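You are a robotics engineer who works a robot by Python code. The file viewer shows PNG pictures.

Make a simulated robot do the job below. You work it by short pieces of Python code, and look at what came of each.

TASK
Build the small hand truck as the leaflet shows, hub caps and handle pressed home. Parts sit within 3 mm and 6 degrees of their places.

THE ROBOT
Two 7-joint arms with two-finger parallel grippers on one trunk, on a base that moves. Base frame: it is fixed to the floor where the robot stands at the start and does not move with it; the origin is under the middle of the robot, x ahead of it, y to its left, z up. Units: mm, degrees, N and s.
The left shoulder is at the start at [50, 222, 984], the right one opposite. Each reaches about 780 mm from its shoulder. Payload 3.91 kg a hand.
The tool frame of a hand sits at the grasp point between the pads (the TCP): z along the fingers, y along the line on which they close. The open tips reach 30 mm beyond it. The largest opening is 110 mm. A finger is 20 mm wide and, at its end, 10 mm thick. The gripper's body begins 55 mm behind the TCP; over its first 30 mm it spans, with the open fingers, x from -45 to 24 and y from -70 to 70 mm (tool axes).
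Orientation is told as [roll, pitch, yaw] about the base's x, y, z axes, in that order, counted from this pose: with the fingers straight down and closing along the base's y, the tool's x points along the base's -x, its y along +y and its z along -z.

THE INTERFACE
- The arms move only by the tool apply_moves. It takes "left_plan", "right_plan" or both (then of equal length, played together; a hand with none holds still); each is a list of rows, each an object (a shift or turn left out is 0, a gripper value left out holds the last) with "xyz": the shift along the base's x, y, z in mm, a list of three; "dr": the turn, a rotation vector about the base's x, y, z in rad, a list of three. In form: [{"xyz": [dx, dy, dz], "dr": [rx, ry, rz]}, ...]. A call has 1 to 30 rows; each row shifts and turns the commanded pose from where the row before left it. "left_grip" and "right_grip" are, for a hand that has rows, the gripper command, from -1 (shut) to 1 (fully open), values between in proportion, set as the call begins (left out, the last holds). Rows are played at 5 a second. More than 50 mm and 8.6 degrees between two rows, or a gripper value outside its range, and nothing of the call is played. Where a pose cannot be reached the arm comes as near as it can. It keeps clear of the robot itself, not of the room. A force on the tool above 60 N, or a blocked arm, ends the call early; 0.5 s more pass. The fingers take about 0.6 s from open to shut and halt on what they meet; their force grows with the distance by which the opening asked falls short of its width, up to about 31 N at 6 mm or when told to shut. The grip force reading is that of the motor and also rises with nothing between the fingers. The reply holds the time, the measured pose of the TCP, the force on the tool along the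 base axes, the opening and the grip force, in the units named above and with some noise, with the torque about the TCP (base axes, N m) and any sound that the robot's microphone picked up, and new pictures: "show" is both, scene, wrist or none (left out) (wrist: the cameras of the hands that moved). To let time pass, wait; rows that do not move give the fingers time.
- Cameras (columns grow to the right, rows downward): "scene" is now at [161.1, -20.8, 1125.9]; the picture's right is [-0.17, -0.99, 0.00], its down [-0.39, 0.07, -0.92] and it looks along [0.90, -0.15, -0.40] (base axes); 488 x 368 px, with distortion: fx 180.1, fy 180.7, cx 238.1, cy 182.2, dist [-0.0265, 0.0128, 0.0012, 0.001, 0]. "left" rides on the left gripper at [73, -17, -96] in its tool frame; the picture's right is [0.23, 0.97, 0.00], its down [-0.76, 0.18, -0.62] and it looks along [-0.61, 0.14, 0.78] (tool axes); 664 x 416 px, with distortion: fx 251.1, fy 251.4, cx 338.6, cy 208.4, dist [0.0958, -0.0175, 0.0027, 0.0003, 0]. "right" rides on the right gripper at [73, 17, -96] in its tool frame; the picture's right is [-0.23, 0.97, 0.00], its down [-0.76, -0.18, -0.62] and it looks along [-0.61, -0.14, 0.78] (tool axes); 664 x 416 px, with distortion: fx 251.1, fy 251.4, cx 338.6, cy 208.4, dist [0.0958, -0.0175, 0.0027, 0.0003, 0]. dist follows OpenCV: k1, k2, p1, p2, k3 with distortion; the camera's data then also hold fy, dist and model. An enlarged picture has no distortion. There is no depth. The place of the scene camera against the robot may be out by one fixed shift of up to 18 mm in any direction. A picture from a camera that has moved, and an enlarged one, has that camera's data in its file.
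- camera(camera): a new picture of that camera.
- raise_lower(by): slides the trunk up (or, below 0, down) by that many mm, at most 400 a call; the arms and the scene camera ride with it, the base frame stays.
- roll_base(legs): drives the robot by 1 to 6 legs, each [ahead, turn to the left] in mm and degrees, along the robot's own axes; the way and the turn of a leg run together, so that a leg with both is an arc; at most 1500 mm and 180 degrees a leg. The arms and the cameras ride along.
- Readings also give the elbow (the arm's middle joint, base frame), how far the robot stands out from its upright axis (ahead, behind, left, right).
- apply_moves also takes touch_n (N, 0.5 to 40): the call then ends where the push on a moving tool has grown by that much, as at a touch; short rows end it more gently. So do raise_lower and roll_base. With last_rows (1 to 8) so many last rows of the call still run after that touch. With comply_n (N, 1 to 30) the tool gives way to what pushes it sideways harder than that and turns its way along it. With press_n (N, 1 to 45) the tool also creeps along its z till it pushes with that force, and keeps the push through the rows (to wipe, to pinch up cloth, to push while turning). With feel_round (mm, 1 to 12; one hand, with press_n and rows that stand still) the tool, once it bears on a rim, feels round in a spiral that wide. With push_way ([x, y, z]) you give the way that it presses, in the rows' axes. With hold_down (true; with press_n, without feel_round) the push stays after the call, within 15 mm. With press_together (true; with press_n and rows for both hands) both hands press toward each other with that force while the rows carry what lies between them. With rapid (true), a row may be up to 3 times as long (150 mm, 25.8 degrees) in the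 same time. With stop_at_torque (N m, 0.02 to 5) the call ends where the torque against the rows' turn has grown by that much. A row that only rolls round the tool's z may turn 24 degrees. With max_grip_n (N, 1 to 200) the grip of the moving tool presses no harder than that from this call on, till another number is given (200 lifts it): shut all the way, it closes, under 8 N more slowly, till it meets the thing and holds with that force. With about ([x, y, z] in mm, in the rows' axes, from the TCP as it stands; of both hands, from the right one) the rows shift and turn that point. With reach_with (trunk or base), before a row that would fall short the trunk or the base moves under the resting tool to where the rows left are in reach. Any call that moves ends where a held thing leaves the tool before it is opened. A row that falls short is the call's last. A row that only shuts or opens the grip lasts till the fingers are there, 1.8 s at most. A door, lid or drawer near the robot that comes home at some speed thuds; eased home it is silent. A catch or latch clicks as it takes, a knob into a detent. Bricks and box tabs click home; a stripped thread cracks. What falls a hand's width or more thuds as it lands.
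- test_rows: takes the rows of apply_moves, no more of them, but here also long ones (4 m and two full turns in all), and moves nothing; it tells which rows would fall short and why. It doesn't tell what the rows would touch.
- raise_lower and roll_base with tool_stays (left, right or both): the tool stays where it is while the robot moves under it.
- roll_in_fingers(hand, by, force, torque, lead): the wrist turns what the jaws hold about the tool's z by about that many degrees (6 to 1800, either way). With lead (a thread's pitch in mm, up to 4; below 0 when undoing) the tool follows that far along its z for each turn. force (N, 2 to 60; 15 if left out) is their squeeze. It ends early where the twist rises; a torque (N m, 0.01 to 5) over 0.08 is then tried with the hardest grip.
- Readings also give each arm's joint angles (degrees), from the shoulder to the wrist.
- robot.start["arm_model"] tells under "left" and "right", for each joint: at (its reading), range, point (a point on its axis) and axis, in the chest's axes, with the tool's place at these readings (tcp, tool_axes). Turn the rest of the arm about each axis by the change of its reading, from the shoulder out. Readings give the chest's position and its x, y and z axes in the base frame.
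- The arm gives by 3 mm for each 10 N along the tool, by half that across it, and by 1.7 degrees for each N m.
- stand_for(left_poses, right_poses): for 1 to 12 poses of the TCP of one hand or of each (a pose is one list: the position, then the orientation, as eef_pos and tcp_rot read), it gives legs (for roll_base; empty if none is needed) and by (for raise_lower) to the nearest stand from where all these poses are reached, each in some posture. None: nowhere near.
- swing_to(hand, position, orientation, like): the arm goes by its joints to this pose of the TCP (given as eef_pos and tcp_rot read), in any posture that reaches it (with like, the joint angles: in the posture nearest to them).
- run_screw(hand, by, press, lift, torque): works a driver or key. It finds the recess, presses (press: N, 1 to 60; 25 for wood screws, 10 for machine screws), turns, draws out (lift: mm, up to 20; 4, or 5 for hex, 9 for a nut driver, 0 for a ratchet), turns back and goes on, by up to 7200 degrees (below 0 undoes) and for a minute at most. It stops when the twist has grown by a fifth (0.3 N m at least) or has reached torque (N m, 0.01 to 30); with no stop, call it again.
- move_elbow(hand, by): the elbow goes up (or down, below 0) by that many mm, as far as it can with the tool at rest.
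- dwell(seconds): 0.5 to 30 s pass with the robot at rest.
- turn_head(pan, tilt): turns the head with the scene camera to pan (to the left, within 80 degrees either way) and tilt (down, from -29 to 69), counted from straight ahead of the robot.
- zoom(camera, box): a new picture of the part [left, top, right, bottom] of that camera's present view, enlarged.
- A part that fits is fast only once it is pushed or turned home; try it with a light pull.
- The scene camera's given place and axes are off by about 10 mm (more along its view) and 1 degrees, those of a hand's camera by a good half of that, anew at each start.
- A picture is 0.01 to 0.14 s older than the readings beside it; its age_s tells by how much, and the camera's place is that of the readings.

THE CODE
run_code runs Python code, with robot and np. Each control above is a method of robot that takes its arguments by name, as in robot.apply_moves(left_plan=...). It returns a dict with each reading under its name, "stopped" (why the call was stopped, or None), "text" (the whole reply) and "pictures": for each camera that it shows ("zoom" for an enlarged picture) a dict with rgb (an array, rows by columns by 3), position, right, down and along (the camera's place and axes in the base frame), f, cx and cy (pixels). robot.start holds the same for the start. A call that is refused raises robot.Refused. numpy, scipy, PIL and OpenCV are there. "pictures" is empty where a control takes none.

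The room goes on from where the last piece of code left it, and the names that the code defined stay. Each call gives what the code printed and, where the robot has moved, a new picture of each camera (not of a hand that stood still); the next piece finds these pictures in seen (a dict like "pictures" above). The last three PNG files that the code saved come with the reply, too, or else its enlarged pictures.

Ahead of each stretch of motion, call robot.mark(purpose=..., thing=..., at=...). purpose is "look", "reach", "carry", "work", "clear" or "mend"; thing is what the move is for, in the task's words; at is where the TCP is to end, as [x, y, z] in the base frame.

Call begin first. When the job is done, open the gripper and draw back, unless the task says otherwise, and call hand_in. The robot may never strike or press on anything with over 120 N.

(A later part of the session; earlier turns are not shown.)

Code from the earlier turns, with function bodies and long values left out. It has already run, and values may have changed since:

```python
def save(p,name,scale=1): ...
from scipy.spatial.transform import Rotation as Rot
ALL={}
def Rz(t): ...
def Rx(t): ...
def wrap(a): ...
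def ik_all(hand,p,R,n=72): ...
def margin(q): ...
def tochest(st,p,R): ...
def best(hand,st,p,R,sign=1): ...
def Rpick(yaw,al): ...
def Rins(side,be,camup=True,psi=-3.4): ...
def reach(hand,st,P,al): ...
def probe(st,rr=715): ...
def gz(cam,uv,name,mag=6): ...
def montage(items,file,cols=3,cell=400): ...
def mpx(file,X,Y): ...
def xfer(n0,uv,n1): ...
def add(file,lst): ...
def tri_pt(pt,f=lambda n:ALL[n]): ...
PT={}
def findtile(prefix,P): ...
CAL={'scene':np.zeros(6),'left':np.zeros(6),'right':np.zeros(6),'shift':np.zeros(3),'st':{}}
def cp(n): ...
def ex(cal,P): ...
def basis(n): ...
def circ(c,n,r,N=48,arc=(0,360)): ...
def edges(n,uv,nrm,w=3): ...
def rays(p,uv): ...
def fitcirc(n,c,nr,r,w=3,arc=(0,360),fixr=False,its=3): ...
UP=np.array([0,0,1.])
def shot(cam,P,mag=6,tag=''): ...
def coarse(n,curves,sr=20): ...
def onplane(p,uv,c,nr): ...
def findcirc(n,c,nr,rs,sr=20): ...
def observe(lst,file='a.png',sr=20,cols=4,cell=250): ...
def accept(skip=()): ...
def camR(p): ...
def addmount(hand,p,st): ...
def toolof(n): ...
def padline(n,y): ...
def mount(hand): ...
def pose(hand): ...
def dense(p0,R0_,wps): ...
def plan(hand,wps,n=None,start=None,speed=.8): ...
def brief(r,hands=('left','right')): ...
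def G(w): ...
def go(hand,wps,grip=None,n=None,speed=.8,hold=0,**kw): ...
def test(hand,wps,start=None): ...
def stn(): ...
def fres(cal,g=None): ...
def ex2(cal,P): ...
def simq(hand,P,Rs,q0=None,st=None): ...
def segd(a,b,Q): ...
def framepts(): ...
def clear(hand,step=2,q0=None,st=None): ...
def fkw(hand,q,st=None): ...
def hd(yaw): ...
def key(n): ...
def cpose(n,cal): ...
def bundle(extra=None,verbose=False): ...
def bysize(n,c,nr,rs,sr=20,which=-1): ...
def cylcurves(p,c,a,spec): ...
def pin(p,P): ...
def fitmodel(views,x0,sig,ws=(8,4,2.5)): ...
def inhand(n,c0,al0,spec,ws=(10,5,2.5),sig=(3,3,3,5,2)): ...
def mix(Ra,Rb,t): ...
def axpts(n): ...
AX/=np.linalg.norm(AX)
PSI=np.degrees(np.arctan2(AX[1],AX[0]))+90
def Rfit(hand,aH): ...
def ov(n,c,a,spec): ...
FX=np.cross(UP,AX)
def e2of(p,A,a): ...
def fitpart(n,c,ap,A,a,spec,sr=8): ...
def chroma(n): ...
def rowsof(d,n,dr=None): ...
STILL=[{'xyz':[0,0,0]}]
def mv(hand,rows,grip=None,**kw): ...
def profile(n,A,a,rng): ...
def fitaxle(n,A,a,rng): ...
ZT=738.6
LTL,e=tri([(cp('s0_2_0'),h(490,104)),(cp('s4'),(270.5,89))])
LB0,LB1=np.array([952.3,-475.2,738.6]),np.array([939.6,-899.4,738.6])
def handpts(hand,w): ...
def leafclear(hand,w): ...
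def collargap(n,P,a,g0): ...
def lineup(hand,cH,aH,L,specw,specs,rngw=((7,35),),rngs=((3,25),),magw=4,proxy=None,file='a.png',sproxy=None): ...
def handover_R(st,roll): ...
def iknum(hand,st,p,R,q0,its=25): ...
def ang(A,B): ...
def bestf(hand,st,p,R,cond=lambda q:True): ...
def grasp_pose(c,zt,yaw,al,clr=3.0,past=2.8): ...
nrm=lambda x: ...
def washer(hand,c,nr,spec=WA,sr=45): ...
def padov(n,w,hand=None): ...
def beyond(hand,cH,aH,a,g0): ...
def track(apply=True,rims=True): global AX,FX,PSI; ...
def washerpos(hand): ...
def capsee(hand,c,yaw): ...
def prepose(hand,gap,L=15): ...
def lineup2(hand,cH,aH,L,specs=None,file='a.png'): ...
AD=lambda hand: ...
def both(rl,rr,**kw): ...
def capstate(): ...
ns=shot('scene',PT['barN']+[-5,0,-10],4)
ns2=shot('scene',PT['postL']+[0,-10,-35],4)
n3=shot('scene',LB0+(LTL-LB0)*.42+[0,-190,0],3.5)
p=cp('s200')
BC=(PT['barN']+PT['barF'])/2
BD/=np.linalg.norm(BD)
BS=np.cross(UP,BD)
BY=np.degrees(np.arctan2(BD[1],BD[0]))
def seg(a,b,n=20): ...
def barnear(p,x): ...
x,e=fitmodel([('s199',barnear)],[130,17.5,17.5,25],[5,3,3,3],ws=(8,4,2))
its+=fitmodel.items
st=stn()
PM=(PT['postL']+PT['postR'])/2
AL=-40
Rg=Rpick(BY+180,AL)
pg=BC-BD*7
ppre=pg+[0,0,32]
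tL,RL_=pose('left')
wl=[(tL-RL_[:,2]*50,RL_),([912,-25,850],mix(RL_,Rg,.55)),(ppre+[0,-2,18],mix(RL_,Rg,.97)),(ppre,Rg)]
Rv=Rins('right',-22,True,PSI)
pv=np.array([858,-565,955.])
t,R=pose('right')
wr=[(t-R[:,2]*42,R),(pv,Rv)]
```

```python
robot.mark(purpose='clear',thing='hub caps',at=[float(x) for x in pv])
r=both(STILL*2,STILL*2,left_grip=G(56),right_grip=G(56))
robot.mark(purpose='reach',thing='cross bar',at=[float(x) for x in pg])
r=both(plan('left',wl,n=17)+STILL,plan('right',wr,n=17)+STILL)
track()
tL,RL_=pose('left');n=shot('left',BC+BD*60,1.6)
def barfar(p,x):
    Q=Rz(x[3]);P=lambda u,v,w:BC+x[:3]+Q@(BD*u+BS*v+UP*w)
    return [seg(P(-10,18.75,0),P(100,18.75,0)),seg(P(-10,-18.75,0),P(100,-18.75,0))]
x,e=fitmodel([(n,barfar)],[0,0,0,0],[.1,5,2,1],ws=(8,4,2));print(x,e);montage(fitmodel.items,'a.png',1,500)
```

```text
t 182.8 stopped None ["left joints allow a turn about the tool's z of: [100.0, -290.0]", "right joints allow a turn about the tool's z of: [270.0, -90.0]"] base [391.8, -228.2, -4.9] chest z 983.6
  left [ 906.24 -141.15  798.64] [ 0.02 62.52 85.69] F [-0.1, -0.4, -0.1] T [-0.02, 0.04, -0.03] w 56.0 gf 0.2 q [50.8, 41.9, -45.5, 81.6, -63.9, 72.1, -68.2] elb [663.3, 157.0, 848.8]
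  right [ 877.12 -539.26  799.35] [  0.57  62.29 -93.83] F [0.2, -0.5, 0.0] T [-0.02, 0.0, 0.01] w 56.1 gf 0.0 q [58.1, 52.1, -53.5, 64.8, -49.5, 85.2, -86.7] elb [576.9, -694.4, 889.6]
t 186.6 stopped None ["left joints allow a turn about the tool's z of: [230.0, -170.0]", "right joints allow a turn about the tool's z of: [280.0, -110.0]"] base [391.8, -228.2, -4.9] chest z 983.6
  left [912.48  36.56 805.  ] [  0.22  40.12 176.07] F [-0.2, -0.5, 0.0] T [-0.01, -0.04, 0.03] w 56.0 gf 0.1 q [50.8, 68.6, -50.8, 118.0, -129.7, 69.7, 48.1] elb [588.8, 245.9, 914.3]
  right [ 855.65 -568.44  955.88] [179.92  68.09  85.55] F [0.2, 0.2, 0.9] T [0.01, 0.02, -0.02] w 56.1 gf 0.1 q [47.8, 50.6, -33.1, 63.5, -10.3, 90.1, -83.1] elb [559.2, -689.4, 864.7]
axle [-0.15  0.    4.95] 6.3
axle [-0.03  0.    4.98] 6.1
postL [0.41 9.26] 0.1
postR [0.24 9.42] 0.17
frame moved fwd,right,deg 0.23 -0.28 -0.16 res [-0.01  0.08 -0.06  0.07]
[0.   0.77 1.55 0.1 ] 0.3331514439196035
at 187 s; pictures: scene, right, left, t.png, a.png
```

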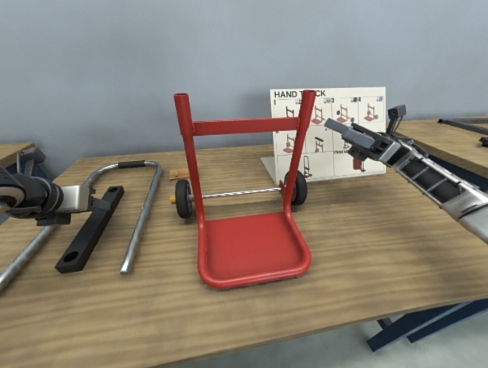

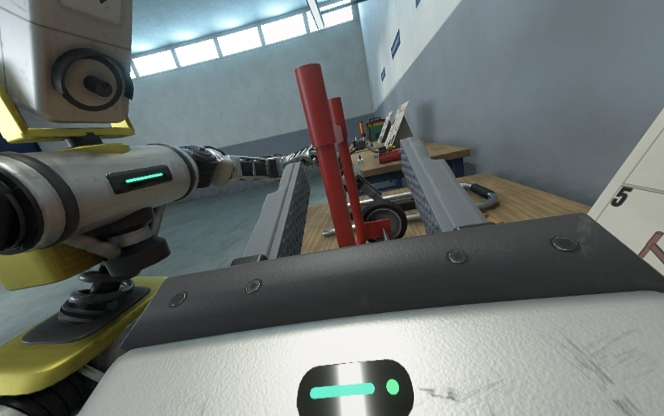

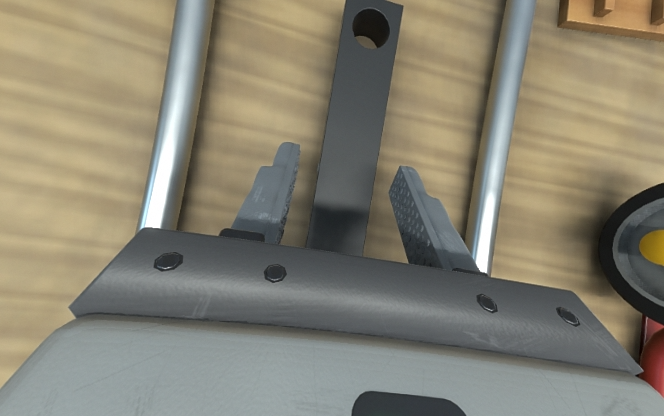

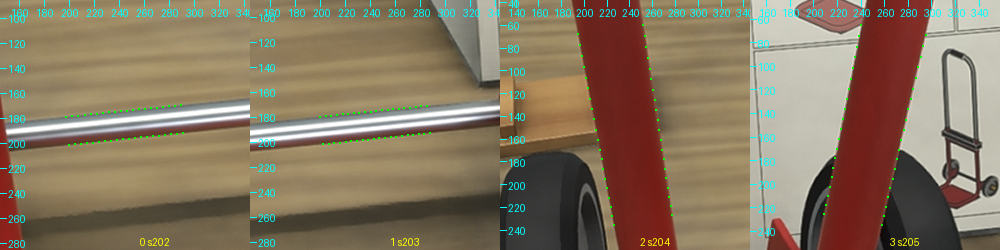

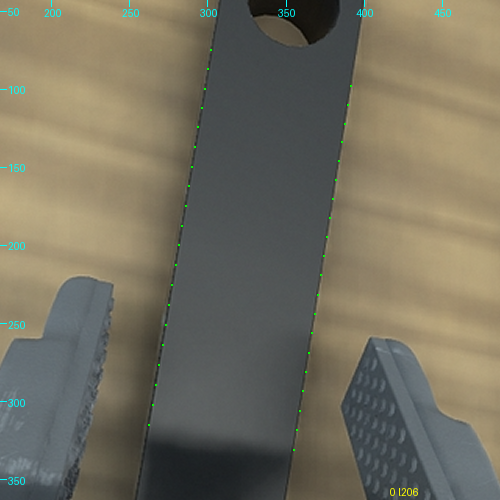

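```python
nh1=shot('left',[985,-80,748],3,'leg');nh2=shot('left',[985,138,748],3,'leg');print(nh1,nh2)
pg2=pg+[1,.8,1.2]
r=go('left',[(pg2+[0,0,16],Rg),(pg2,Rg)],n=4)
tL,RL_=pose('left');n=shot('left',BC+BD*40,1.6)
def barfar(p,x):
    Q=Rz(x[3]);P=lambda u,v,w:BC+x[:3]+Q@(BD*u+BS*v+UP*w)
    return [seg(P(25,18.75,0),P(85,18.75,0)),seg(P(25,-18.75,0),P(85,-18.75,0))]
x,e=fitmodel([(n,barfar)],[0,0,0,0],[.1,5,2,1],ws=(8,4,2));print(x,e,'lateral',(tL-BC-x[:3])@BS,'height',tL[2]-x[2]-ZT)
if abs((tL-BC-x[:3])@BS)<2.5:
    r=mv('left',STILL,grip=0,max_grip_n=30)
    tL,RL_=pose('left');n=shot('left',BC+BD*40,1.6);x,e=fitmodel([(n,barfar)],x,[.1,5,2,1],ws=(8,4,2));print(x,e)
    cB=RL_.T@(BC+x[:3]-[0,0,24.4]-tL);RB=RL_.T@Rz(BY+x[3]);print(cB)   # bottom centre and axes of the bar in the tool
    PM=(PT['postL']+PT['postR'])/2;PD=PT['postL']-PT['postR'];PY=np.degrees(np.arctan2(PD[1],PD[0]));print(PM,PY)
    Rp=Rz(PY)@RB.T;pp=PM+[0,0,12]-Rp@cB
    wl=[(tL+[-2,0,70],RL_),([885,15,1020],mix(RL_,Rp,.3)),([868,-110,1110],mix(RL_,Rp,.68)),(pp+[3,45,18],mix(RL_,Rp,.97)),(pp,Rp)]
    test('left',wl+[(pp-[0,0,56],Rp)]);clear('left',2)
    Qb=np.array([[u,v,w] for u in np.linspace(-130,130,27) for v in(-19,0,19) for w in(0,24)])@RB.T+cB;W=np.einsum('nij,kj->nki',plan.R,Qb)+plan.P[:,None]
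    print('bar to frame',np.linalg.norm(W[:,:,None]-framepts(),axis=3).min((1,2)).round())
```

```text
l207leg l208leg
t 187.8 stopped None ["left joints allow a turn about the tool's z of: [230.0, -170.0]"] base [391.8, -228.2, -4.9] chest z 983.6
  left [909.76  31.91 772.25] [ -0.41  40.07 176.02] F [-0.4, -0.4, 0.4] T [-0.03, -0.05, 0.03] w 56.0 gf 0.1 q [46.9, 67.3, -52.8, 117.7, -135.5, 67.1, 51.1] elb [586.1, 244.2, 904.1]
  err [-1.44 -1.53 -1.05] [ 0.31 -0.09  0.18]
[ 0.    1.55  2.11 -0.18] 0.017267831224175176 lateral -2.304811236652268 height 31.540254195314105
t 188.8 stopped None ["left joints allow a turn about the tool's z of: [230.0, -170.0]"] base [391.7, -228.2, -4.9] chest z 983.5
  left [909.74  31.97 772.57] [ -0.33  40.11 176.07] F [-0.7, 0.2, -0.1] T [0.01, -0.01, -0.01] w 37.3 gf 30.6 q [46.9, 67.4, -52.7, 117.8, -135.4, 67.0, 51.1] elb [588.4, 244.7, 906.7]
[ 0.   -0.04  2.07 -0.04] 0.05082030796537145
[-14.67  -0.49  28.91]
[ 845.4  -335.7  1042.54] 85.9150906782366
22 left hand would fall short: row 17, 18, 19, 20 (row 17: the arm would meet the robot's body; short by 26.0 mm and 4.0 degrees; no clear posture reaches the last pose from here; it does with the base 200.0 mm ahead and 0.0 to the left and the trunk moved by 150.0; it does with the tool turned by [-22.0, -15.0, -14.0] degrees about the base axes; with reach_with the robot looks for a place from which the rows are in reach)
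0 [910.  32. 773.] [  47.   68.  -53.  118. -136.   67.   51.] elb [586. 246. 904.] up/fore/wr 445 274 261 hand 189 e 0.0
2 [908.  32. 827.] [  53.   68.  -49.  120. -128.   74.   48.] elb [592. 247. 919.] up/fore/wr 445 274 261 hand 189 e 0.0
4 [903.  30. 899.] [  64.   63.  -46.  120. -125.   91.   54.] elb [621. 233. 931.] up/fore/wr 444 257 252 hand 179 e 0.0
6 [893.  24. 971.] [  77.   55.  -45.  117. -124.  110.   61.] elb [663. 205. 955.] up/fore/wr 432 244 234 hand 160 e 0.0
8 [ 883.   11. 1032.] [ 101.   50.  -64.  110. -115.  115.   76.] elb [ 679.  185. 1029.] up/fore/wr 421 240 220 hand 136 e 7.2
10 [ 877.  -27. 1076.] [ 125.   40.  -88.   99. -101.  115.   92.] elb [ 675.  144. 1120.] up/fore/wr 405 228 192 hand 110 e 4.4
12 [ 871.  -83. 1106.] [ 137.   24. -103.   85.  -88.  115.  104.] elb [ 666.   70. 1184.] up/fore/wr 375 222 162 hand 93 e 2.0
14 [ 863. -148. 1110.] [ 141.    6. -114.   69.  -74.  115.  113.] elb [ 657.  -17. 1209.] up/fore/wr 332 216 133 hand 80 e 2.2
16 [ 856. -220. 1108.] [ 142.  -15. -128.   47.  -58.  115.  113.] elb [ 640. -119. 1198.] up/fore/wr 284 217 134 hand 39 e 8.8
18 [ 849. -292. 1105.] [ 118.  -23. -146.    2.  -59.  115.   96.] elb [ 662. -159. 1150.] up/fore/wr 229 189 160 hand 60 e 96.7
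20 [ 846. -343. 1070.] [ 112.  -23. -146.    2.  -54.  115.  106.] elb [ 657. -159. 1156.] up/fore/wr 237 185 102 hand 42 e 100.3
22 [ 846. -343. 1030.] [ 108.  -23. -145.    2.  -59.  115.  108.] elb [ 688. -161. 1111.] up/fore/wr 190 129 70 hand 3 e 148.5
bar to frame [243. 243. 243. 240. 234. 225. 214. 200. 181. 155. 124.  92.  66.  47.  36.  36.  34.  33.  31.  24.   4.   1.   0.]
at 189 s; pictures: scene, left, 1021_zoom.png, 1028_zoom.png, 1033_zoom.png
```

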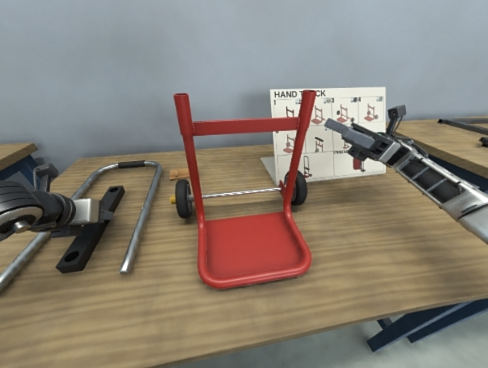

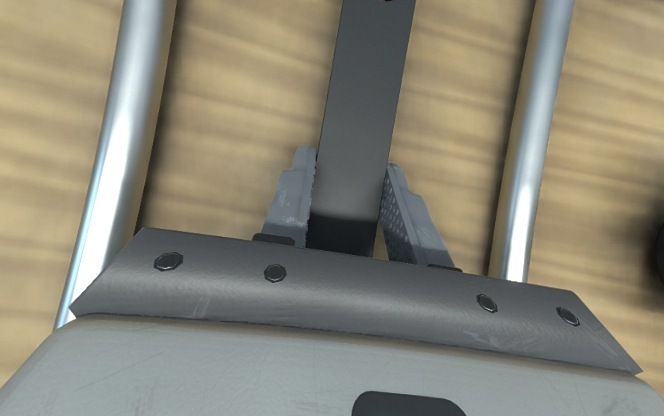

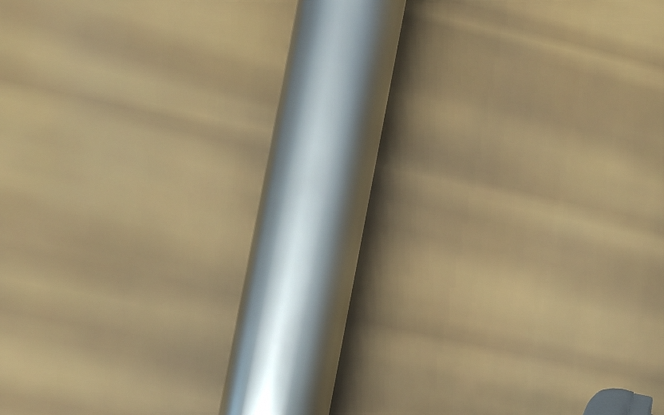

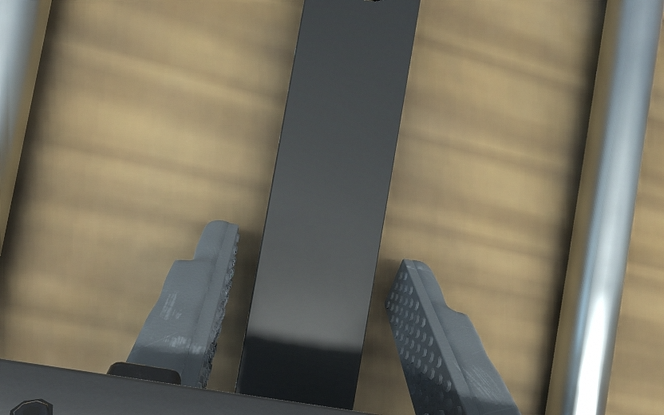

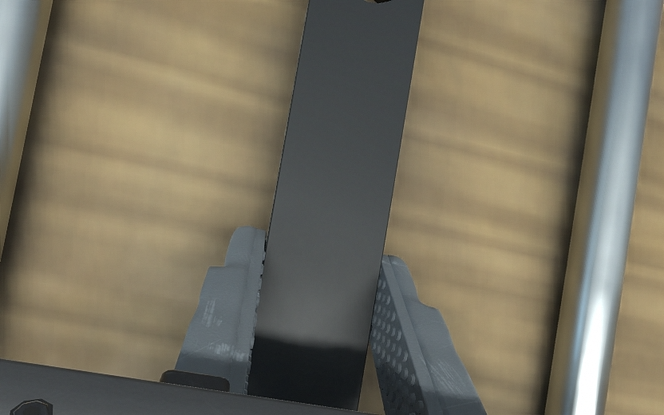

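```python
Rp=Rz(PY-180)@RB.T;pp=PM+[0,0,10]-Rp@cB
wl=[(tL+[-2,0,70],RL_),([885,15,1020],mix(RL_,Rp,.3)),([868,-110,1110],mix(RL_,Rp,.68)),(pp+[3,45,20],mix(RL_,Rp,.97)),(pp,Rp)]
test('left',wl+[(pp-[0,0,54],Rp)]);clear('left',2)
plan('left',wl);W=np.einsum('nij,kj->nki',plan.R,Qb)+plan.P[:,None]
print('bar to frame',np.linalg.norm(W[:,:,None]-framepts(),axis=3).min((1,2)).round())
```

```text
21 every row is in reach
0 [910.  32. 773.] [  47.   68.  -53.  118. -136.   67.   51.] elb [586. 246. 904.] up/fore/wr 445 274 261 hand 189 e 0.0
2 [908.  32. 829.] [  53.   68.  -49.  120. -128.   74.   48.] elb [593. 247. 919.] up/fore/wr 445 274 261 hand 189 e 0.0
4 [903.  30. 903.] [  62.   69.  -44.  118. -113.   79.   36.] elb [597. 249. 941.] up/fore/wr 445 290 267 hand 190 e 0.0
6 [892.  23. 977.] [  72.   66.  -40.  113. -101.   88.   23.] elb [614. 242. 958.] up/fore/wr 445 315 269 hand 178 e 0.0
8 [ 882.    8. 1037.] [ 82.  60. -37. 105. -91.  96.  11.] elb [642. 224. 976.] up/fore/wr 440 343 270 hand 161 e 0.0
10 [ 876.  -34. 1082.] [ 90.  51. -38.  97. -86. 102.   4.] elb [679. 191. 999.] up/fore/wr 423 343 252 hand 127 e 0.0
12 [ 870.  -93. 1108.] [ 95.  40. -39.  90. -83. 104.  -1.] elb [ 709.  149. 1019.] up/fore/wr 392 320 219 hand 95 e 0.0
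14 [ 861. -162. 1109.] [ 96.  31. -41.  86. -81. 103.  -6.] elb [ 733.  104. 1026.] up/fore/wr 351 273 171 hand 59 e 0.0
16 [ 853. -236. 1107.] [ 97.  20. -43.  80. -81. 100. -11.] elb [ 749.   51. 1033.] up/fore/wr 296 220 132 hand 39 e 0.0
18 [ 846. -309. 1098.] [ 98.   9. -46.  71. -82.  98. -18.] elb [ 755.   -6. 1040.] up/fore/wr 241 168 121 hand 70 e 0.0
20 [ 845. -328. 1043.] [ 91.   9. -49.  78. -84.  93. -18.] elb [ 759.   -5. 1003.] up/fore/wr 240 124 80 hand 15 e 0.0
21 [ 845. -328. 1030.] [ 89.  10. -49.  79. -85.  92. -18.] elb [760.  -2. 994.] up/fore/wr 243 115 70 hand 3 e 0.0
bar to frame [243. 243. 243. 244. 243. 237. 228. 213. 194. 167. 135. 103.  77.  55.  39.  35.  34.  32.  29.  16.  10.]
at 189 s; pictures: scene
```

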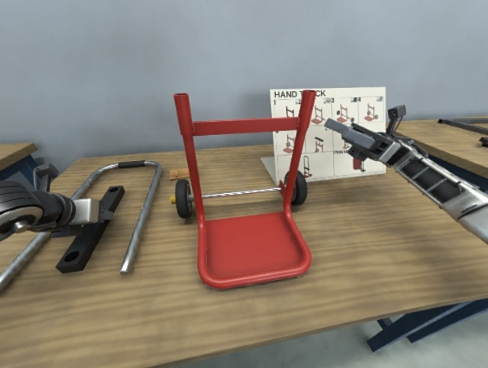

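```python
def posttops(cam,file=None):
    out={};its=[]
    for k in('postL','postR'):
        n=shot(cam,PT[k]-[0,0,8]);p=cp(n);e2=e2of(p,PT[k],-UP);above=p['position'][2]>PT[k][2]
        spec=[('s',2,18,11.7,(1,-1)),('c',0,11.7,(-75,75))]
        x,e=fitpart(n,PT[k],-UP,PT[k],-UP,spec,22 if cam!='scene' else 8);out[k]=e2*x[0]-UP*x[1];its+=fitmodel.items;print(cam,k,x,round(e,2))
    return out,its
oS,i1=posttops('scene');oR,i2=posttops('right');montage(i1+i2,'b.png',4,280)
robot.mark(purpose='carry',thing='cross bar',at=[float(x) for x in pp-[0,0,54]])
r=go('left',wl,hold=2)
tL,RL_=pose('left');Bc=tL+RL_@cB;Br=RL_@RB
def barcurves(Bc,Br):
    P=lambda u,v,w:Bc+Br@[u,v,w];L,W_,H_=129.8,18.75,24.4;C={}
    for s,e in((1,'R'),(-1,'L')):
        C['hole'+e]=np.array([P(s*110+12.4*np.cos(t),12.4*np.sin(t),0) for t in np.linspace(0,6.2,40)]);C['top'+e]=C['hole'+e]+Br[:,2]*H_
        for v,sd in((W_,'b'),(-W_,'f')):   # b: back side, f: side facing the robot
            C['v'+sd+e]=seg(P(s*L,v,0),P(s*L,v,H_));C['lo'+sd+e]=seg(P(s*L,v,0),P(s*60,v,0));C['hi'+sd+e]=seg(P(s*L,v,H_),P(s*60,v,H_))
        C['elo'+e]=seg(P(s*L,W_,0),P(s*L,-W_,0));C['ehi'+e]=seg(P(s*L,W_,H_),P(s*L,-W_,H_))
    return C
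C=barcurves(Bc,Br);allc=np.vstack(list(C.values()))
ns=[shot('scene',PT['postL']+[0,-10,15]),shot('scene',PT['postR']+[0,10,15]),shot('right',PT['postR']+[8,0,5],4)];print(ns)
montage([(n,np.array(ALL[n]['rgb'].shape[1::-1])/2,186,pin(cp(n),allc)) for n in ns],'a.png',3,480)
```

```text
scene postL [-0.09 -0.4 ] 0.19
scene postR [-0.08 -0.35] 0.21
right postL [-1.28 -3.21] 0.02
right postR [-0.24  1.54] 0.48
t 193.3 stopped None ["left joints allow a turn about the tool's z of: [150.0, -190.0]"] base [391.7, -228.2, -4.9] chest z 983.9
  left [ 843.78 -328.54 1085.22] [-0.35 39.62 86.12] F [-0.1, -0.5, -1.6] T [0.03, 0.0, 0.03] w 37.3 gf 30.9 q [99.4, 8.2, -51.0, 70.5, -79.3, 93.8, -18.6] elb [751.5, -11.6, 1043.3]
  err [-1.49 -0.28  1.12] [ 0.49 -0.05  0.21]
['s215', 's216', 'r217']
at 193 s; pictures: scene, left, b.png, a.png
```

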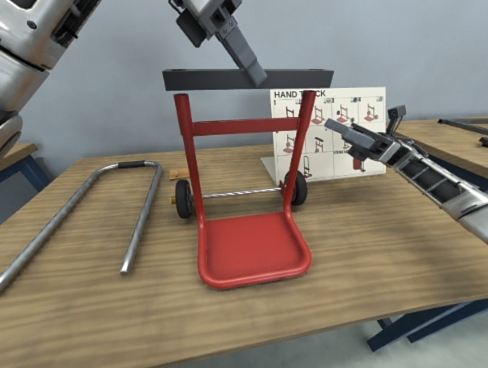

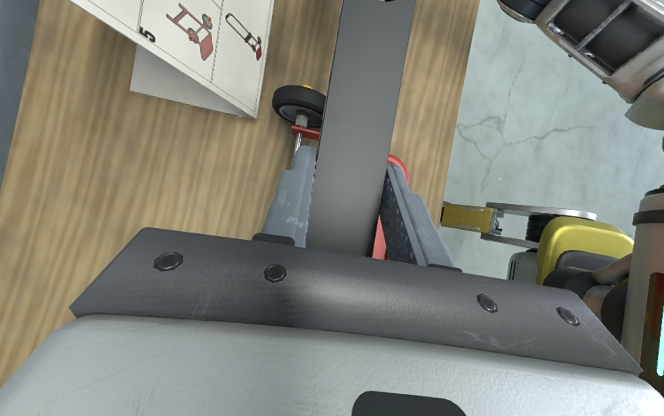

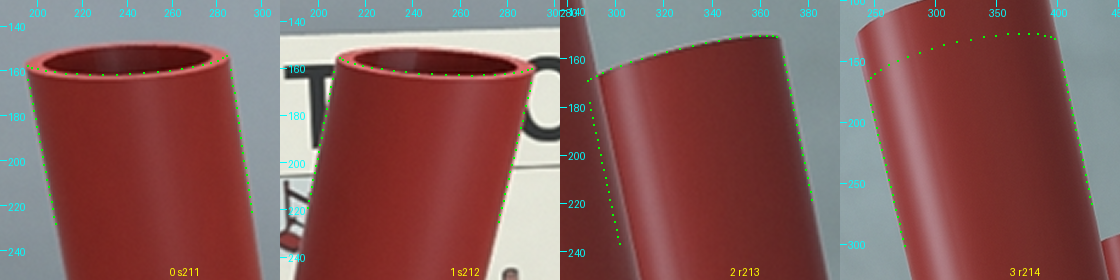

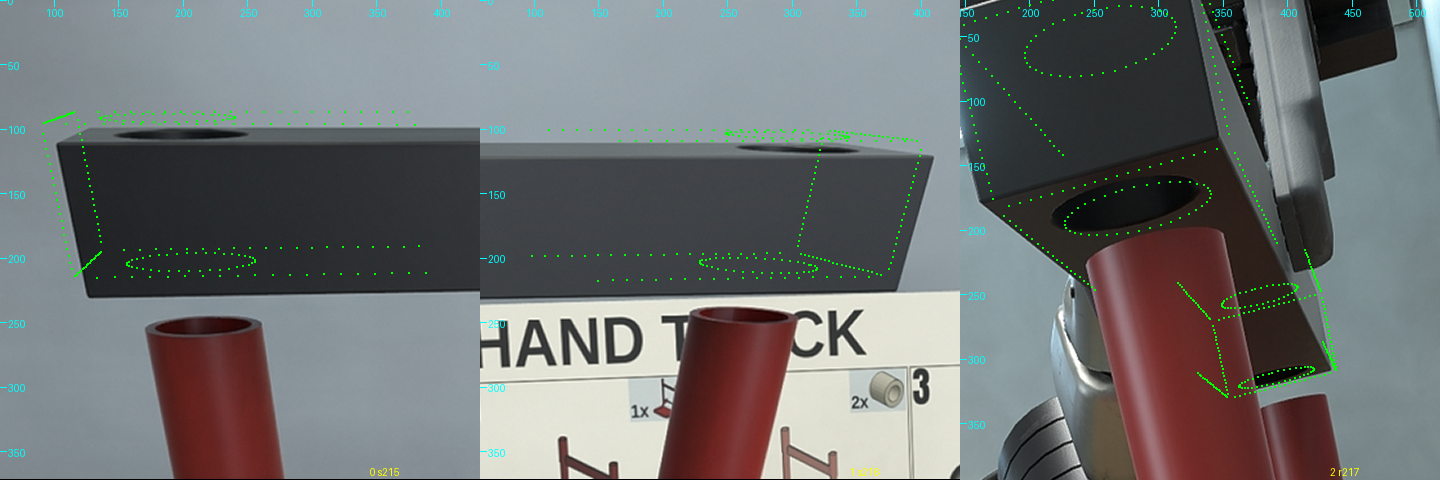

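```python
def fitposts_scene():
    for k in('postL','postR'):
        n=shot('scene',PT[k]-[0,0,8]);e2=e2of(cp(n),PT[k],-UP)
        x,e=fitpart(n,PT[k],-UP,PT[k],-UP,[('s',2,18,11.7,(1,-1)),('c',0,11.7,(-80,80)),('c',0,9.7,(-80,80))],6);PT[k]=PT[k]+e2*x[0]-UP*x[1];print(k,x,round(e,2))
def fixcam(n,x0=(0,0,3,0,0,0),lo=40,ws=(10,5,2.5)):
    CAL['st'].pop(key(n),None);o=cp(n)['position']
    def fn(p,x):
        Q=Rot.from_rotvec(np.radians(x[3:])).as_matrix();f=lambda P:o+Q@(P-o)+x[:3];dn=Q@-UP
        return cylcurves(p,f(PT['postR']),dn,[('s',2,lo,11.7,(1,-1)),('c',0,11.7,(-75,75))])+cylcurves(p,f(PT['postL']),dn,[('s',2,min(lo,25),11.7,(SGN,)),('c',0,11.7,(-55,55))])
    x,e=fitmodel([(n,fn)],x0,[3,1,3,.2,.2,.2],ws=ws);CAL['st'][key(n)]=-x;print('right camera fix',x,round(e,2));return x
fitposts_scene()
n=shot('right',PT['postR']+[8,0,-2],4.5);CAL['st'].pop(key(n),None);p=cp(n);SGN=1 if e2of(p,PT['postL'],-UP)@FX>0 else -1
xc=fixcam(n);its=fitmodel.items;nr_=n
def barfit(x0,nr_):
    tL,RL_=pose('left');Bc=tL+RL_@cB;Br=RL_@RB
    ns=[shot('scene',PT['postL']+[0,-10,15]),shot('scene',PT['postR']+[0,10,15]),nr_]
    mk=lambda ks:(lambda p,x:[(lambda C:C[k])(barcurves(Bc+x[:3],Rot.from_rotvec(np.radians(x[3:])).as_matrix()@Br)) for k in ks])
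    f='f' if (Br[:,1]@FX)>0 else 'b';b_='b' if f=='f' else 'f'
    x,e=fitmodel([(ns[0],mk(['v'+f+'L','lo'+f+'L','hi'+b_+'L','ehiL'])),(ns[1],mk(['v'+f+'R','hi'+f+'R','hi'+b_+'R','ehiR'])),(ns[2],mk(['holeR','vfR','vbR','eloR','lo'+b_+'R','lo'+b_+'L']))],x0,[5,5,5,1,1,1],ws=(7,4,2))
    Bc=Bc+x[:3];Br=Rot.from_rotvec(np.radians(x[3:])).as_matrix()@Br;print('bar fit',x,round(e,2))
    dR=Bc+Br[:,0]*110-PT['postR'];dL=Bc-Br[:,0]*110-PT['postL'];fr=lambda d:np.array([d@FX,d@AX,d[2]]);print('hole-post fwd,right,up  L',fr(dL),' R',fr(dR),'lean fwd',np.degrees(Br[:,2]@FX).round(2))
    return x,Bc,Br
xb,Bc,Br=barfit([-1,-3,-3.5,0,0,0],nr_);montage(its+fitmodel.items,'a.png',2,520)
```

```text
postL [0.02 0.01] 0.09
postR [-0.03  0.06] 0.19
right camera fix [-0.43 -2.58  3.01 -0.01 -0.   -0.19] 0.1
bar fit [-2.21 -2.   -2.92  0.06 -0.39  0.28] 0.32
hole-post fwd,right,up  L [-4.43  2.13  9.19]  R [-2.51  2.42  7.16] lean fwd -0.39
at 193 s; pictures: a.png
```

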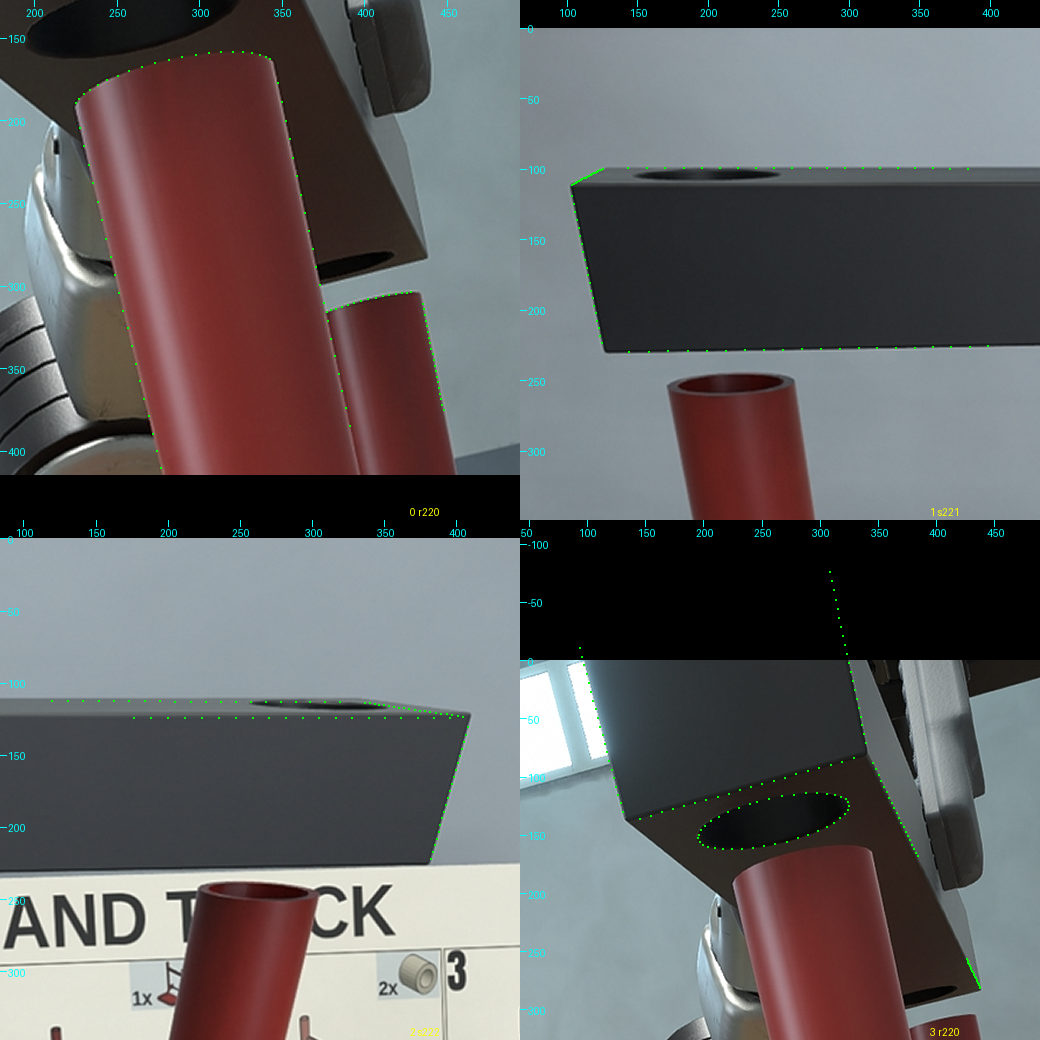

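```python
def barcorr(Bc,Br,gap,gain=1):
    tL,RL_=pose('left');PM=(PT['postL']+PT['postR'])/2;PD=PT['postR']-PT['postL'];Rt=Rz(np.degrees(np.arctan2(PD[1],PD[0])))
    dr=Rot.from_matrix(Rt@Br.T).as_rotvec()*gain;return PM+[0,0,gap]-Bc-np.cross(dr,RL_@cB),dr
d,dr=barcorr(Bc,Br,2.8)
r=mv('left',rowsof(d,2,dr)+STILL)
nr_=shot('right',PT['postR']+[8,0,0],4.5);xb,Bc,Br=barfit(xb,nr_);montage(fitmodel.items,'a.png',3,400)
```

```text
t 194.1 stopped None ["left joints allow a turn about the tool's z of: [150.0, -240.0]"] base [391.8, -228.2, -4.9] chest z 983.9
  left [ 847.91 -324.04 1080.02] [ 0.52 40.55 86.22] F [-0.7, -0.2, -1.7] T [0.0, 0.0, 0.05] w 37.3 gf 31.0 q [98.1, 8.9, -50.7, 70.4, -78.9, 93.4, -20.1] elb [754.5, -9.0, 1037.0]
bar fit [-1.14 -2.66 -3.5   0.02 -0.58  0.53] 0.23
hole-post fwd,right,up  L [ 0.47 -1.58  1.7 ]  R [ 1.53 -1.27  3.31] lean fwd 0.07
at 194 s; pictures: scene, left, a.png
```

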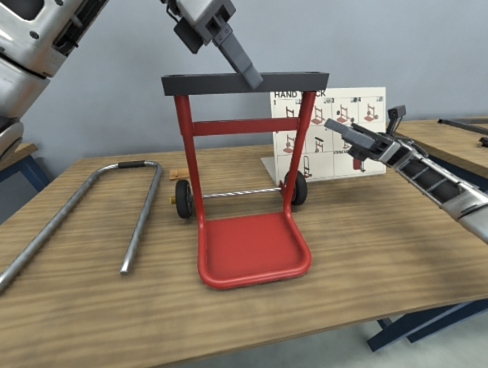

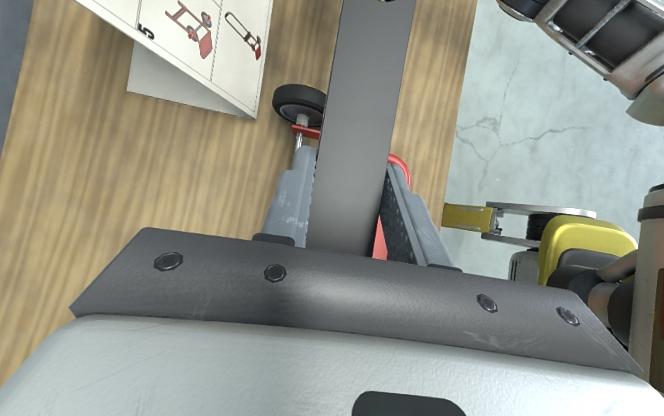

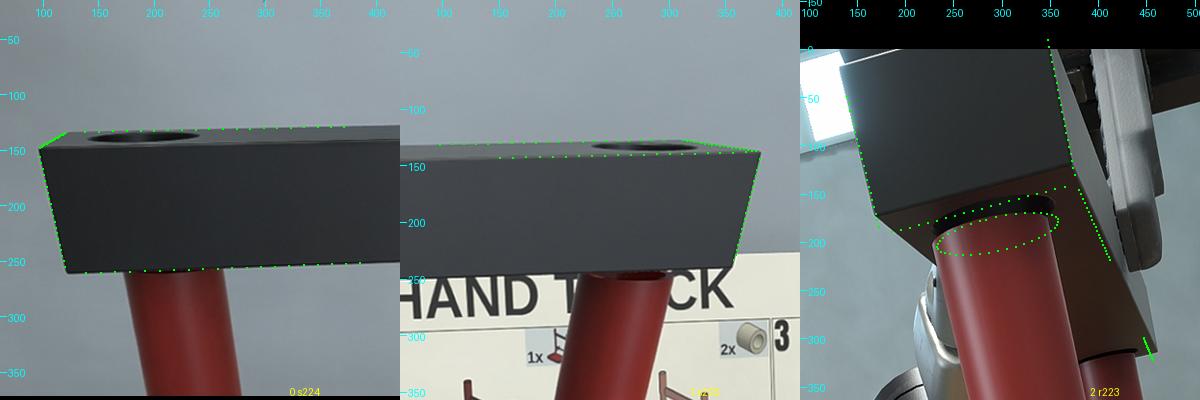

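```python
def asfixed(n,ref):
    for k in('position','right','down','along'): ALL[n][k]=ALL[ref][k]
    return n
asfixed(nr_,'r220');xb,Bc,Br=barfit(xb,nr_)
it=fitmodel.items[2];montage(fitmodel.items[:2]+[(it[0],it[1]+[0,40],190,np.vstack([it[3],ov(nr_,PT['postR'],-UP,[('s',2,30,11.7,(1,-1))]),ov(nr_,PT['postL'],-UP,[('s',2,30,11.7,(SGN,))])]))],'a.png',3,480)
```

```text
bar fit [-0.89 -2.54 -3.55  0.   -0.44  0.23] 0.3
hole-post fwd,right,up  L [ 1.29 -1.72  1.6 ]  R [ 1.21 -1.4   3.31] lean fwd 0.21
at 194 s; pictures: a.png
```

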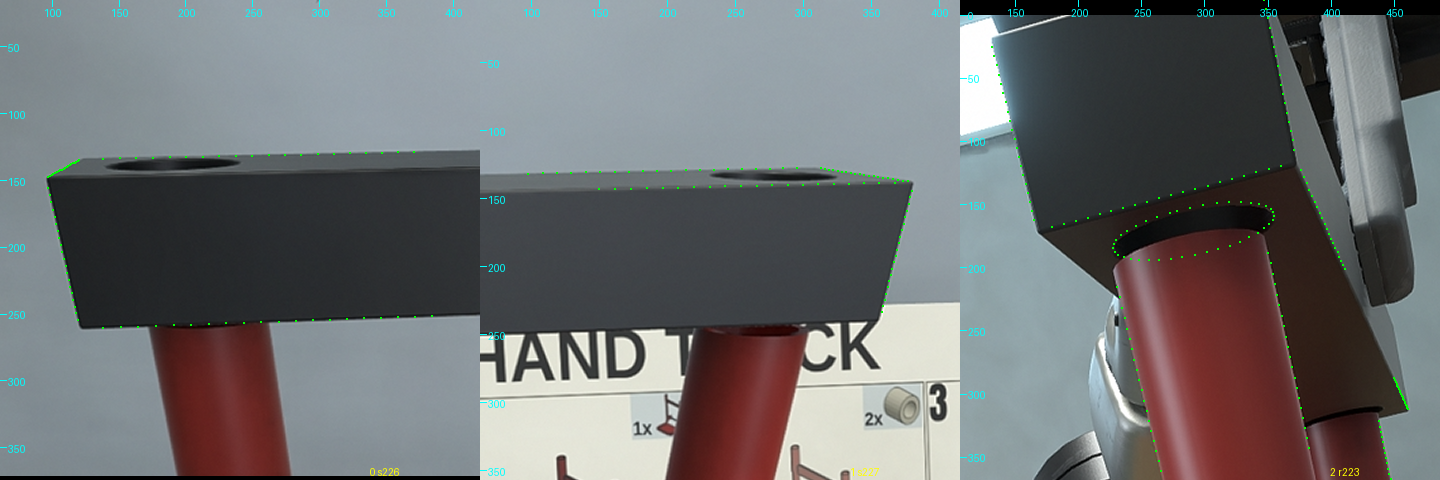

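```python
d,dr=barcorr(Bc,Br,1.5,.7)
r=mv('left',rowsof(d*.8,1,dr)+STILL)
nr_=asfixed(shot('right',PT['postR']+[8,0,0],4.5),'r220');xb,Bc,Br=barfit(xb,nr_);montage(fitmodel.items,'a.png',3,400)
```

```text
t 194.8 stopped None ["left joints allow a turn about the tool's z of: [150.0, -240.0]"] base [391.8, -228.2, -4.9] chest z 983.9
  left [ 848.12 -326.49 1078.55] [ 0.44 40.08 86.2 ] F [1.3, -0.7, -0.5] T [0.02, 0.03, -0.01] w 37.3 gf 31.3 q [98.3, 8.6, -50.9, 70.3, -79.0, 93.7, -19.9] elb [755.6, -7.1, 1039.0]
bar fit [-2.25 -1.12 -2.21 -0.07 -0.28  0.2 ] 0.32
hole-post fwd,right,up  L [ 0.22 -0.87  2.14]  R [ 0.19 -0.55  2.38] lean fwd 0.3
at 195 s; pictures: scene, a.png
```

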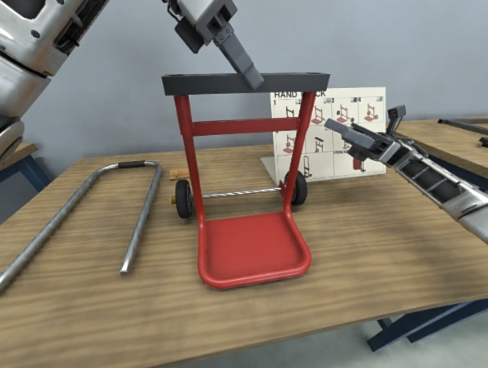

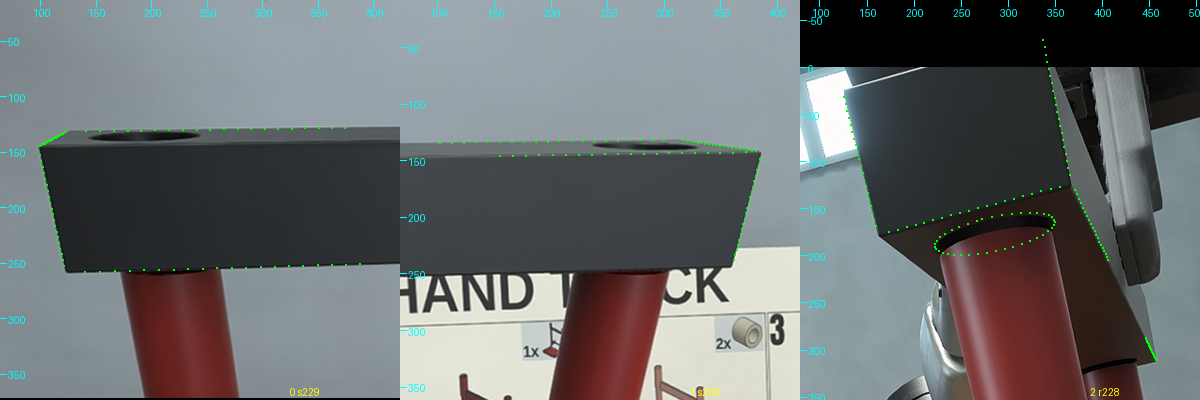

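```python
z0=pose('left')[0][2]
r=mv('left',rowsof(AX*.7-FX*.2+[0,0,-.8],1)+rowsof([0,0,-7],3),touch_n=5)
dz=z0-pose('left')[0][2];print(dz)
if r['stopped'] is None and dz>5.5:
    r=mv('left',rowsof([0,0,-35],7)+rowsof([0,0,-5],3),comply_n=2,touch_n=6);print(z0-pose('left')[0][2])
ns=[shot('scene',PT['postL']+[0,-10,-25],5),shot('scene',PT['postR']+[0,10,-25],5),shot('right',PT['postR']+[8,0,-25],3)]
montage([(n,np.array(ALL[n]['rgb'].shape[1::-1])/2,186) for n in ns],'a.png',3,400)
```

```text
t 196.2 stopped stopped in row 4 (left hand): the force on the tool changed by as much as was asked; the commanded pose now lies on the row's line, as far along as the tool got ["left joints allow a turn about the tool's z of: [150.0, -240.0]", "stopped in row 4 (left hand): the force on the tool changed by as much as was asked; the commanded pose now lies on the row's line, as far along as the tool got"] base [391.7, -228.2, -4.9] chest z 983.8
  left [ 847.32 -327.31 1077.43] [ 0.37 40.1  86.05] F [0.9, -0.1, 0.8] T [0.03, -0.01, -0.02] w 37.3 gf 30.7 q [98.1, 8.8, -51.0, 70.9, -79.0, 93.5, -19.6] elb [755.6, -9.2, 1037.4]
1.113545557344196
at 196 s; pictures: scene, a.png
```

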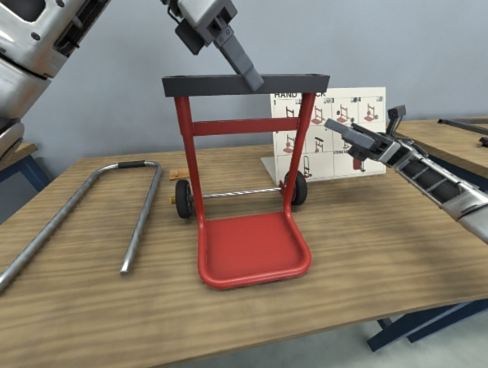

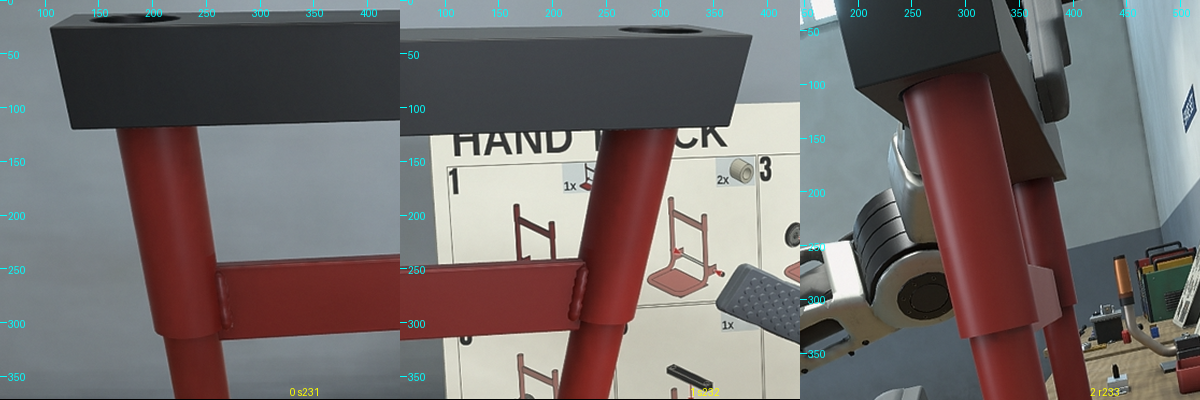

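```python
nr_=asfixed(shot('right',PT['postR']+[8,0,0],4.5),'r220');xb,Bc,Br=barfit(xb+[0,0,-1],nr_);its=fitmodel.items
n6=asfixed(shot('right',PT['postR']+[8,0,-8],6),'r220')
for k in('postL','postR'):
    n=shot('scene',PT[k]);print(k,fitpart(n,PT[k],-UP,PT[k],-UP,[('s',8,38,11.7,(1,-1))],4)[0][0])
C=barcurves(Bc,Br)
montage([(its[0][0],its[0][1]-[50,0],130,np.vstack([its[0][3],pin(cp(its[0][0]),C['topL'])])),(its[1][0],its[1][1]+[50,0],130,np.vstack([its[1][3],pin(cp(its[1][0]),C['topR'])])),(n6,pin(cp(n6),PT['postR'][None])[0],120,pin(cp(n6),C['holeR'])[::2]),(n6,pin(cp(n6),PT['postL'][None])[0],70,pin(cp(n6),C['holeL'])[::2])],'a.png',2,560)
```

```text
Traceback (most recent call last):
  File "code119", line 1, in <module>
    nr_=asfixed(shot('right',PT['postR']+[8,0,0],4.5),'r220');xb,Bc,Br=barfit(xb+[0,0,-1],nr_);its=fitmodel.items
                                                                              ~~^~~~~~~~~
ValueError: operands could not be broadcast together with shapes (6,) (3,)
at 196 s; pictures: 1111_zoom.png
```

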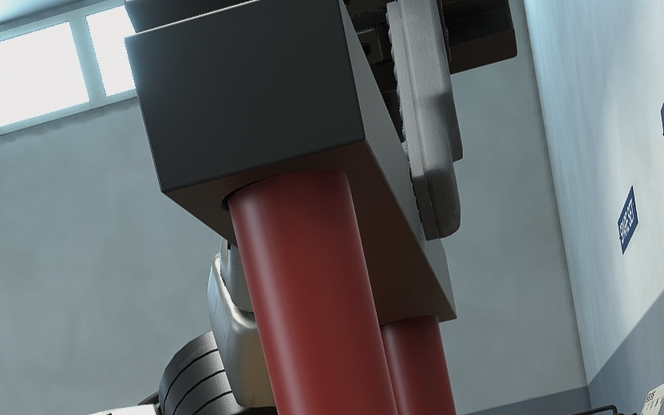

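```python
xb,Bc,Br=barfit(xb+[0,0,-1,0,0,0],nr_);its=fitmodel.items
n6=asfixed(shot('right',PT['postR']+[8,0,-8],6),'r220')
for k in('postL','postR'):
    n=shot('scene',PT[k]);print(k,fitpart(n,PT[k],-UP,PT[k],-UP,[('s',8,38,11.7,(1,-1))],4)[0][0])
C=barcurves(Bc,Br)
montage([(its[0][0],its[0][1]-[50,0],130,np.vstack([its[0][3],pin(cp(its[0][0]),C['topL'])])),(its[1][0],its[1][1]+[50,0],130,np.vstack([its[1][3],pin(cp(its[1][0]),C['topR'])])),(n6,pin(cp(n6),PT['postR'][None])[0],120,pin(cp(n6),C['holeR'])[::2]),(n6,pin(cp(n6),PT['postL'][None])[0],70,pin(cp(n6),C['holeL'])[::2])],'a.png',2,560)
```

```text
bar fit [-2.27 -0.32 -2.93 -0.06 -0.45  0.33] 0.27
hole-post fwd,right,up  L [-0.62 -0.77  0.3 ]  R [-0.57 -0.45  0.56] lean fwd 0.09
postL -0.01217988503576276
postR -0.12443339839399338
at 196 s; pictures: a.png
```

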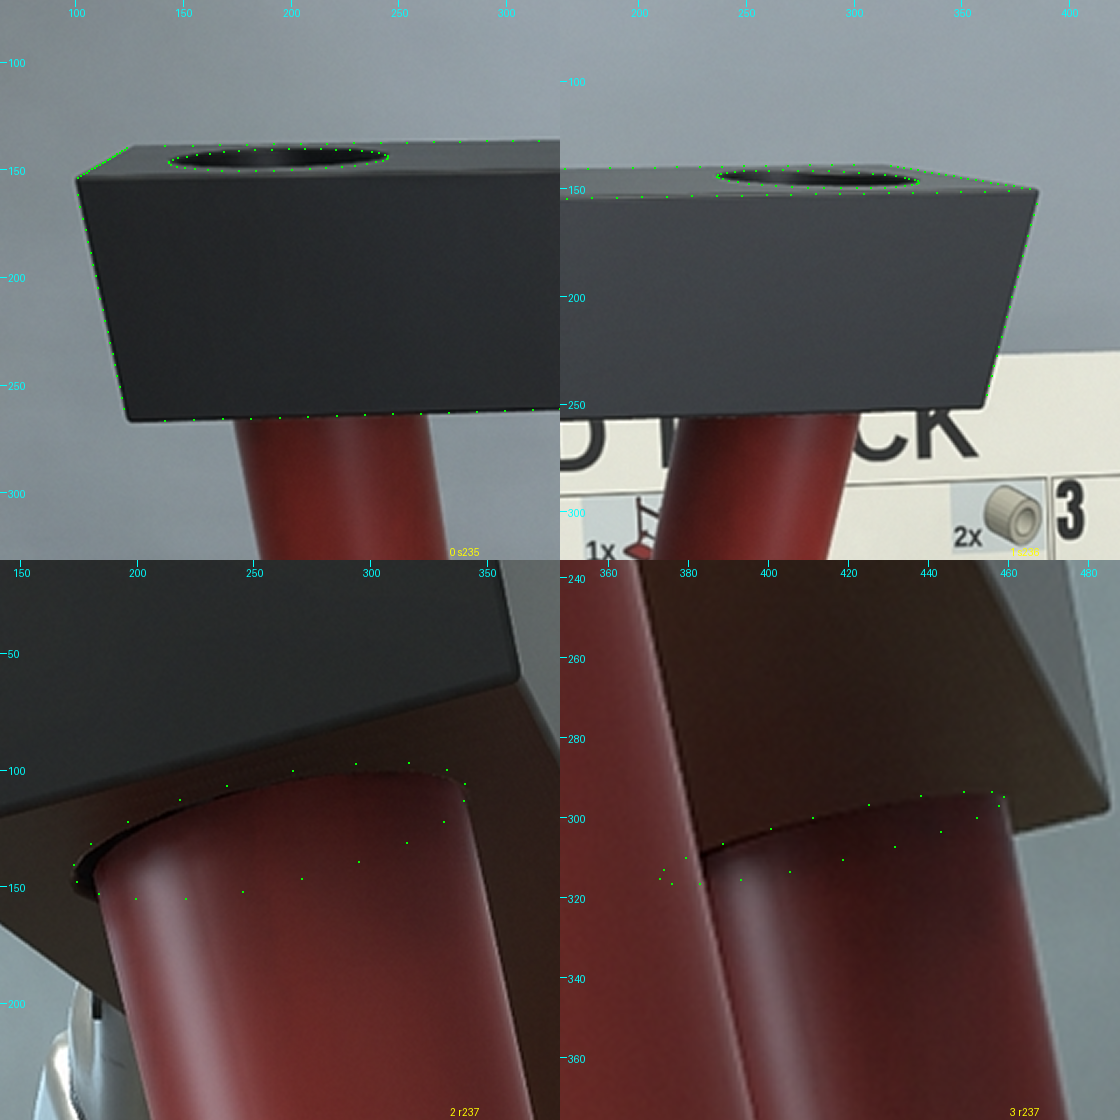

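```python
z0=pose('left')[0][2]
r=mv('left',rowsof(AX*.8+FX*.7+[0,0,.2],1)+STILL+rowsof([0,0,-7],4),touch_n=5)
dz=z0-pose('left')[0][2];print(dz)
if r['stopped'] is None and dz>4.5:
    r=mv('left',rowsof([0,0,-34],7)+rowsof([0,0,-4.5],3),comply_n=2,touch_n=6);print(z0-pose('left')[0][2])
else:
    nr_=asfixed(shot('right',PT['postR']+[8,0,0],4.5),'r220');xb,Bc,Br=barfit(xb,nr_)
ns=[shot('scene',PT['postL']+[0,-10,-25],5),shot('scene',PT['postR']+[0,10,-25],5),shot('right',PT['postR']+[8,0,-25],3)]
montage([(n,np.array(ALL[n]['rgb'].shape[1::-1])/2,186) for n in ns],'a.png',3,400)
```

```text
t 197.8 stopped stopped in row 5 (left hand): the force on the tool changed by as much as was asked; the commanded pose now lies on the row's line, as far along as the tool got ["left joints allow a turn about the tool's z of: [150.0, -240.0]", "stopped in row 5 (left hand): the force on the tool changed by as much as was asked; the commanded pose now lies on the row's line, as far along as the tool got"] base [391.8, -228.2, -4.9] chest z 983.8
  left [ 846.18 -327.51 1076.92] [ 0.34 40.08 86.17] F [-0.7, 0.6, -0.2] T [0.03, -0.05, 0.02] w 37.3 gf 31.0 q [98.1, 8.7, -51.1, 70.8, -79.0, 93.4, -19.6] elb [755.6, -9.2, 1037.4]
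0.5097247620979033
bar fit [-1.19 -0.85 -2.42 -0.08 -0.29  0.19] 0.31
hole-post fwd,right,up  L [-0.59 -0.05  0.29]  R [-0.53  0.27  0.57] lean fwd 0.21
at 198 s; pictures: scene, a.png
```

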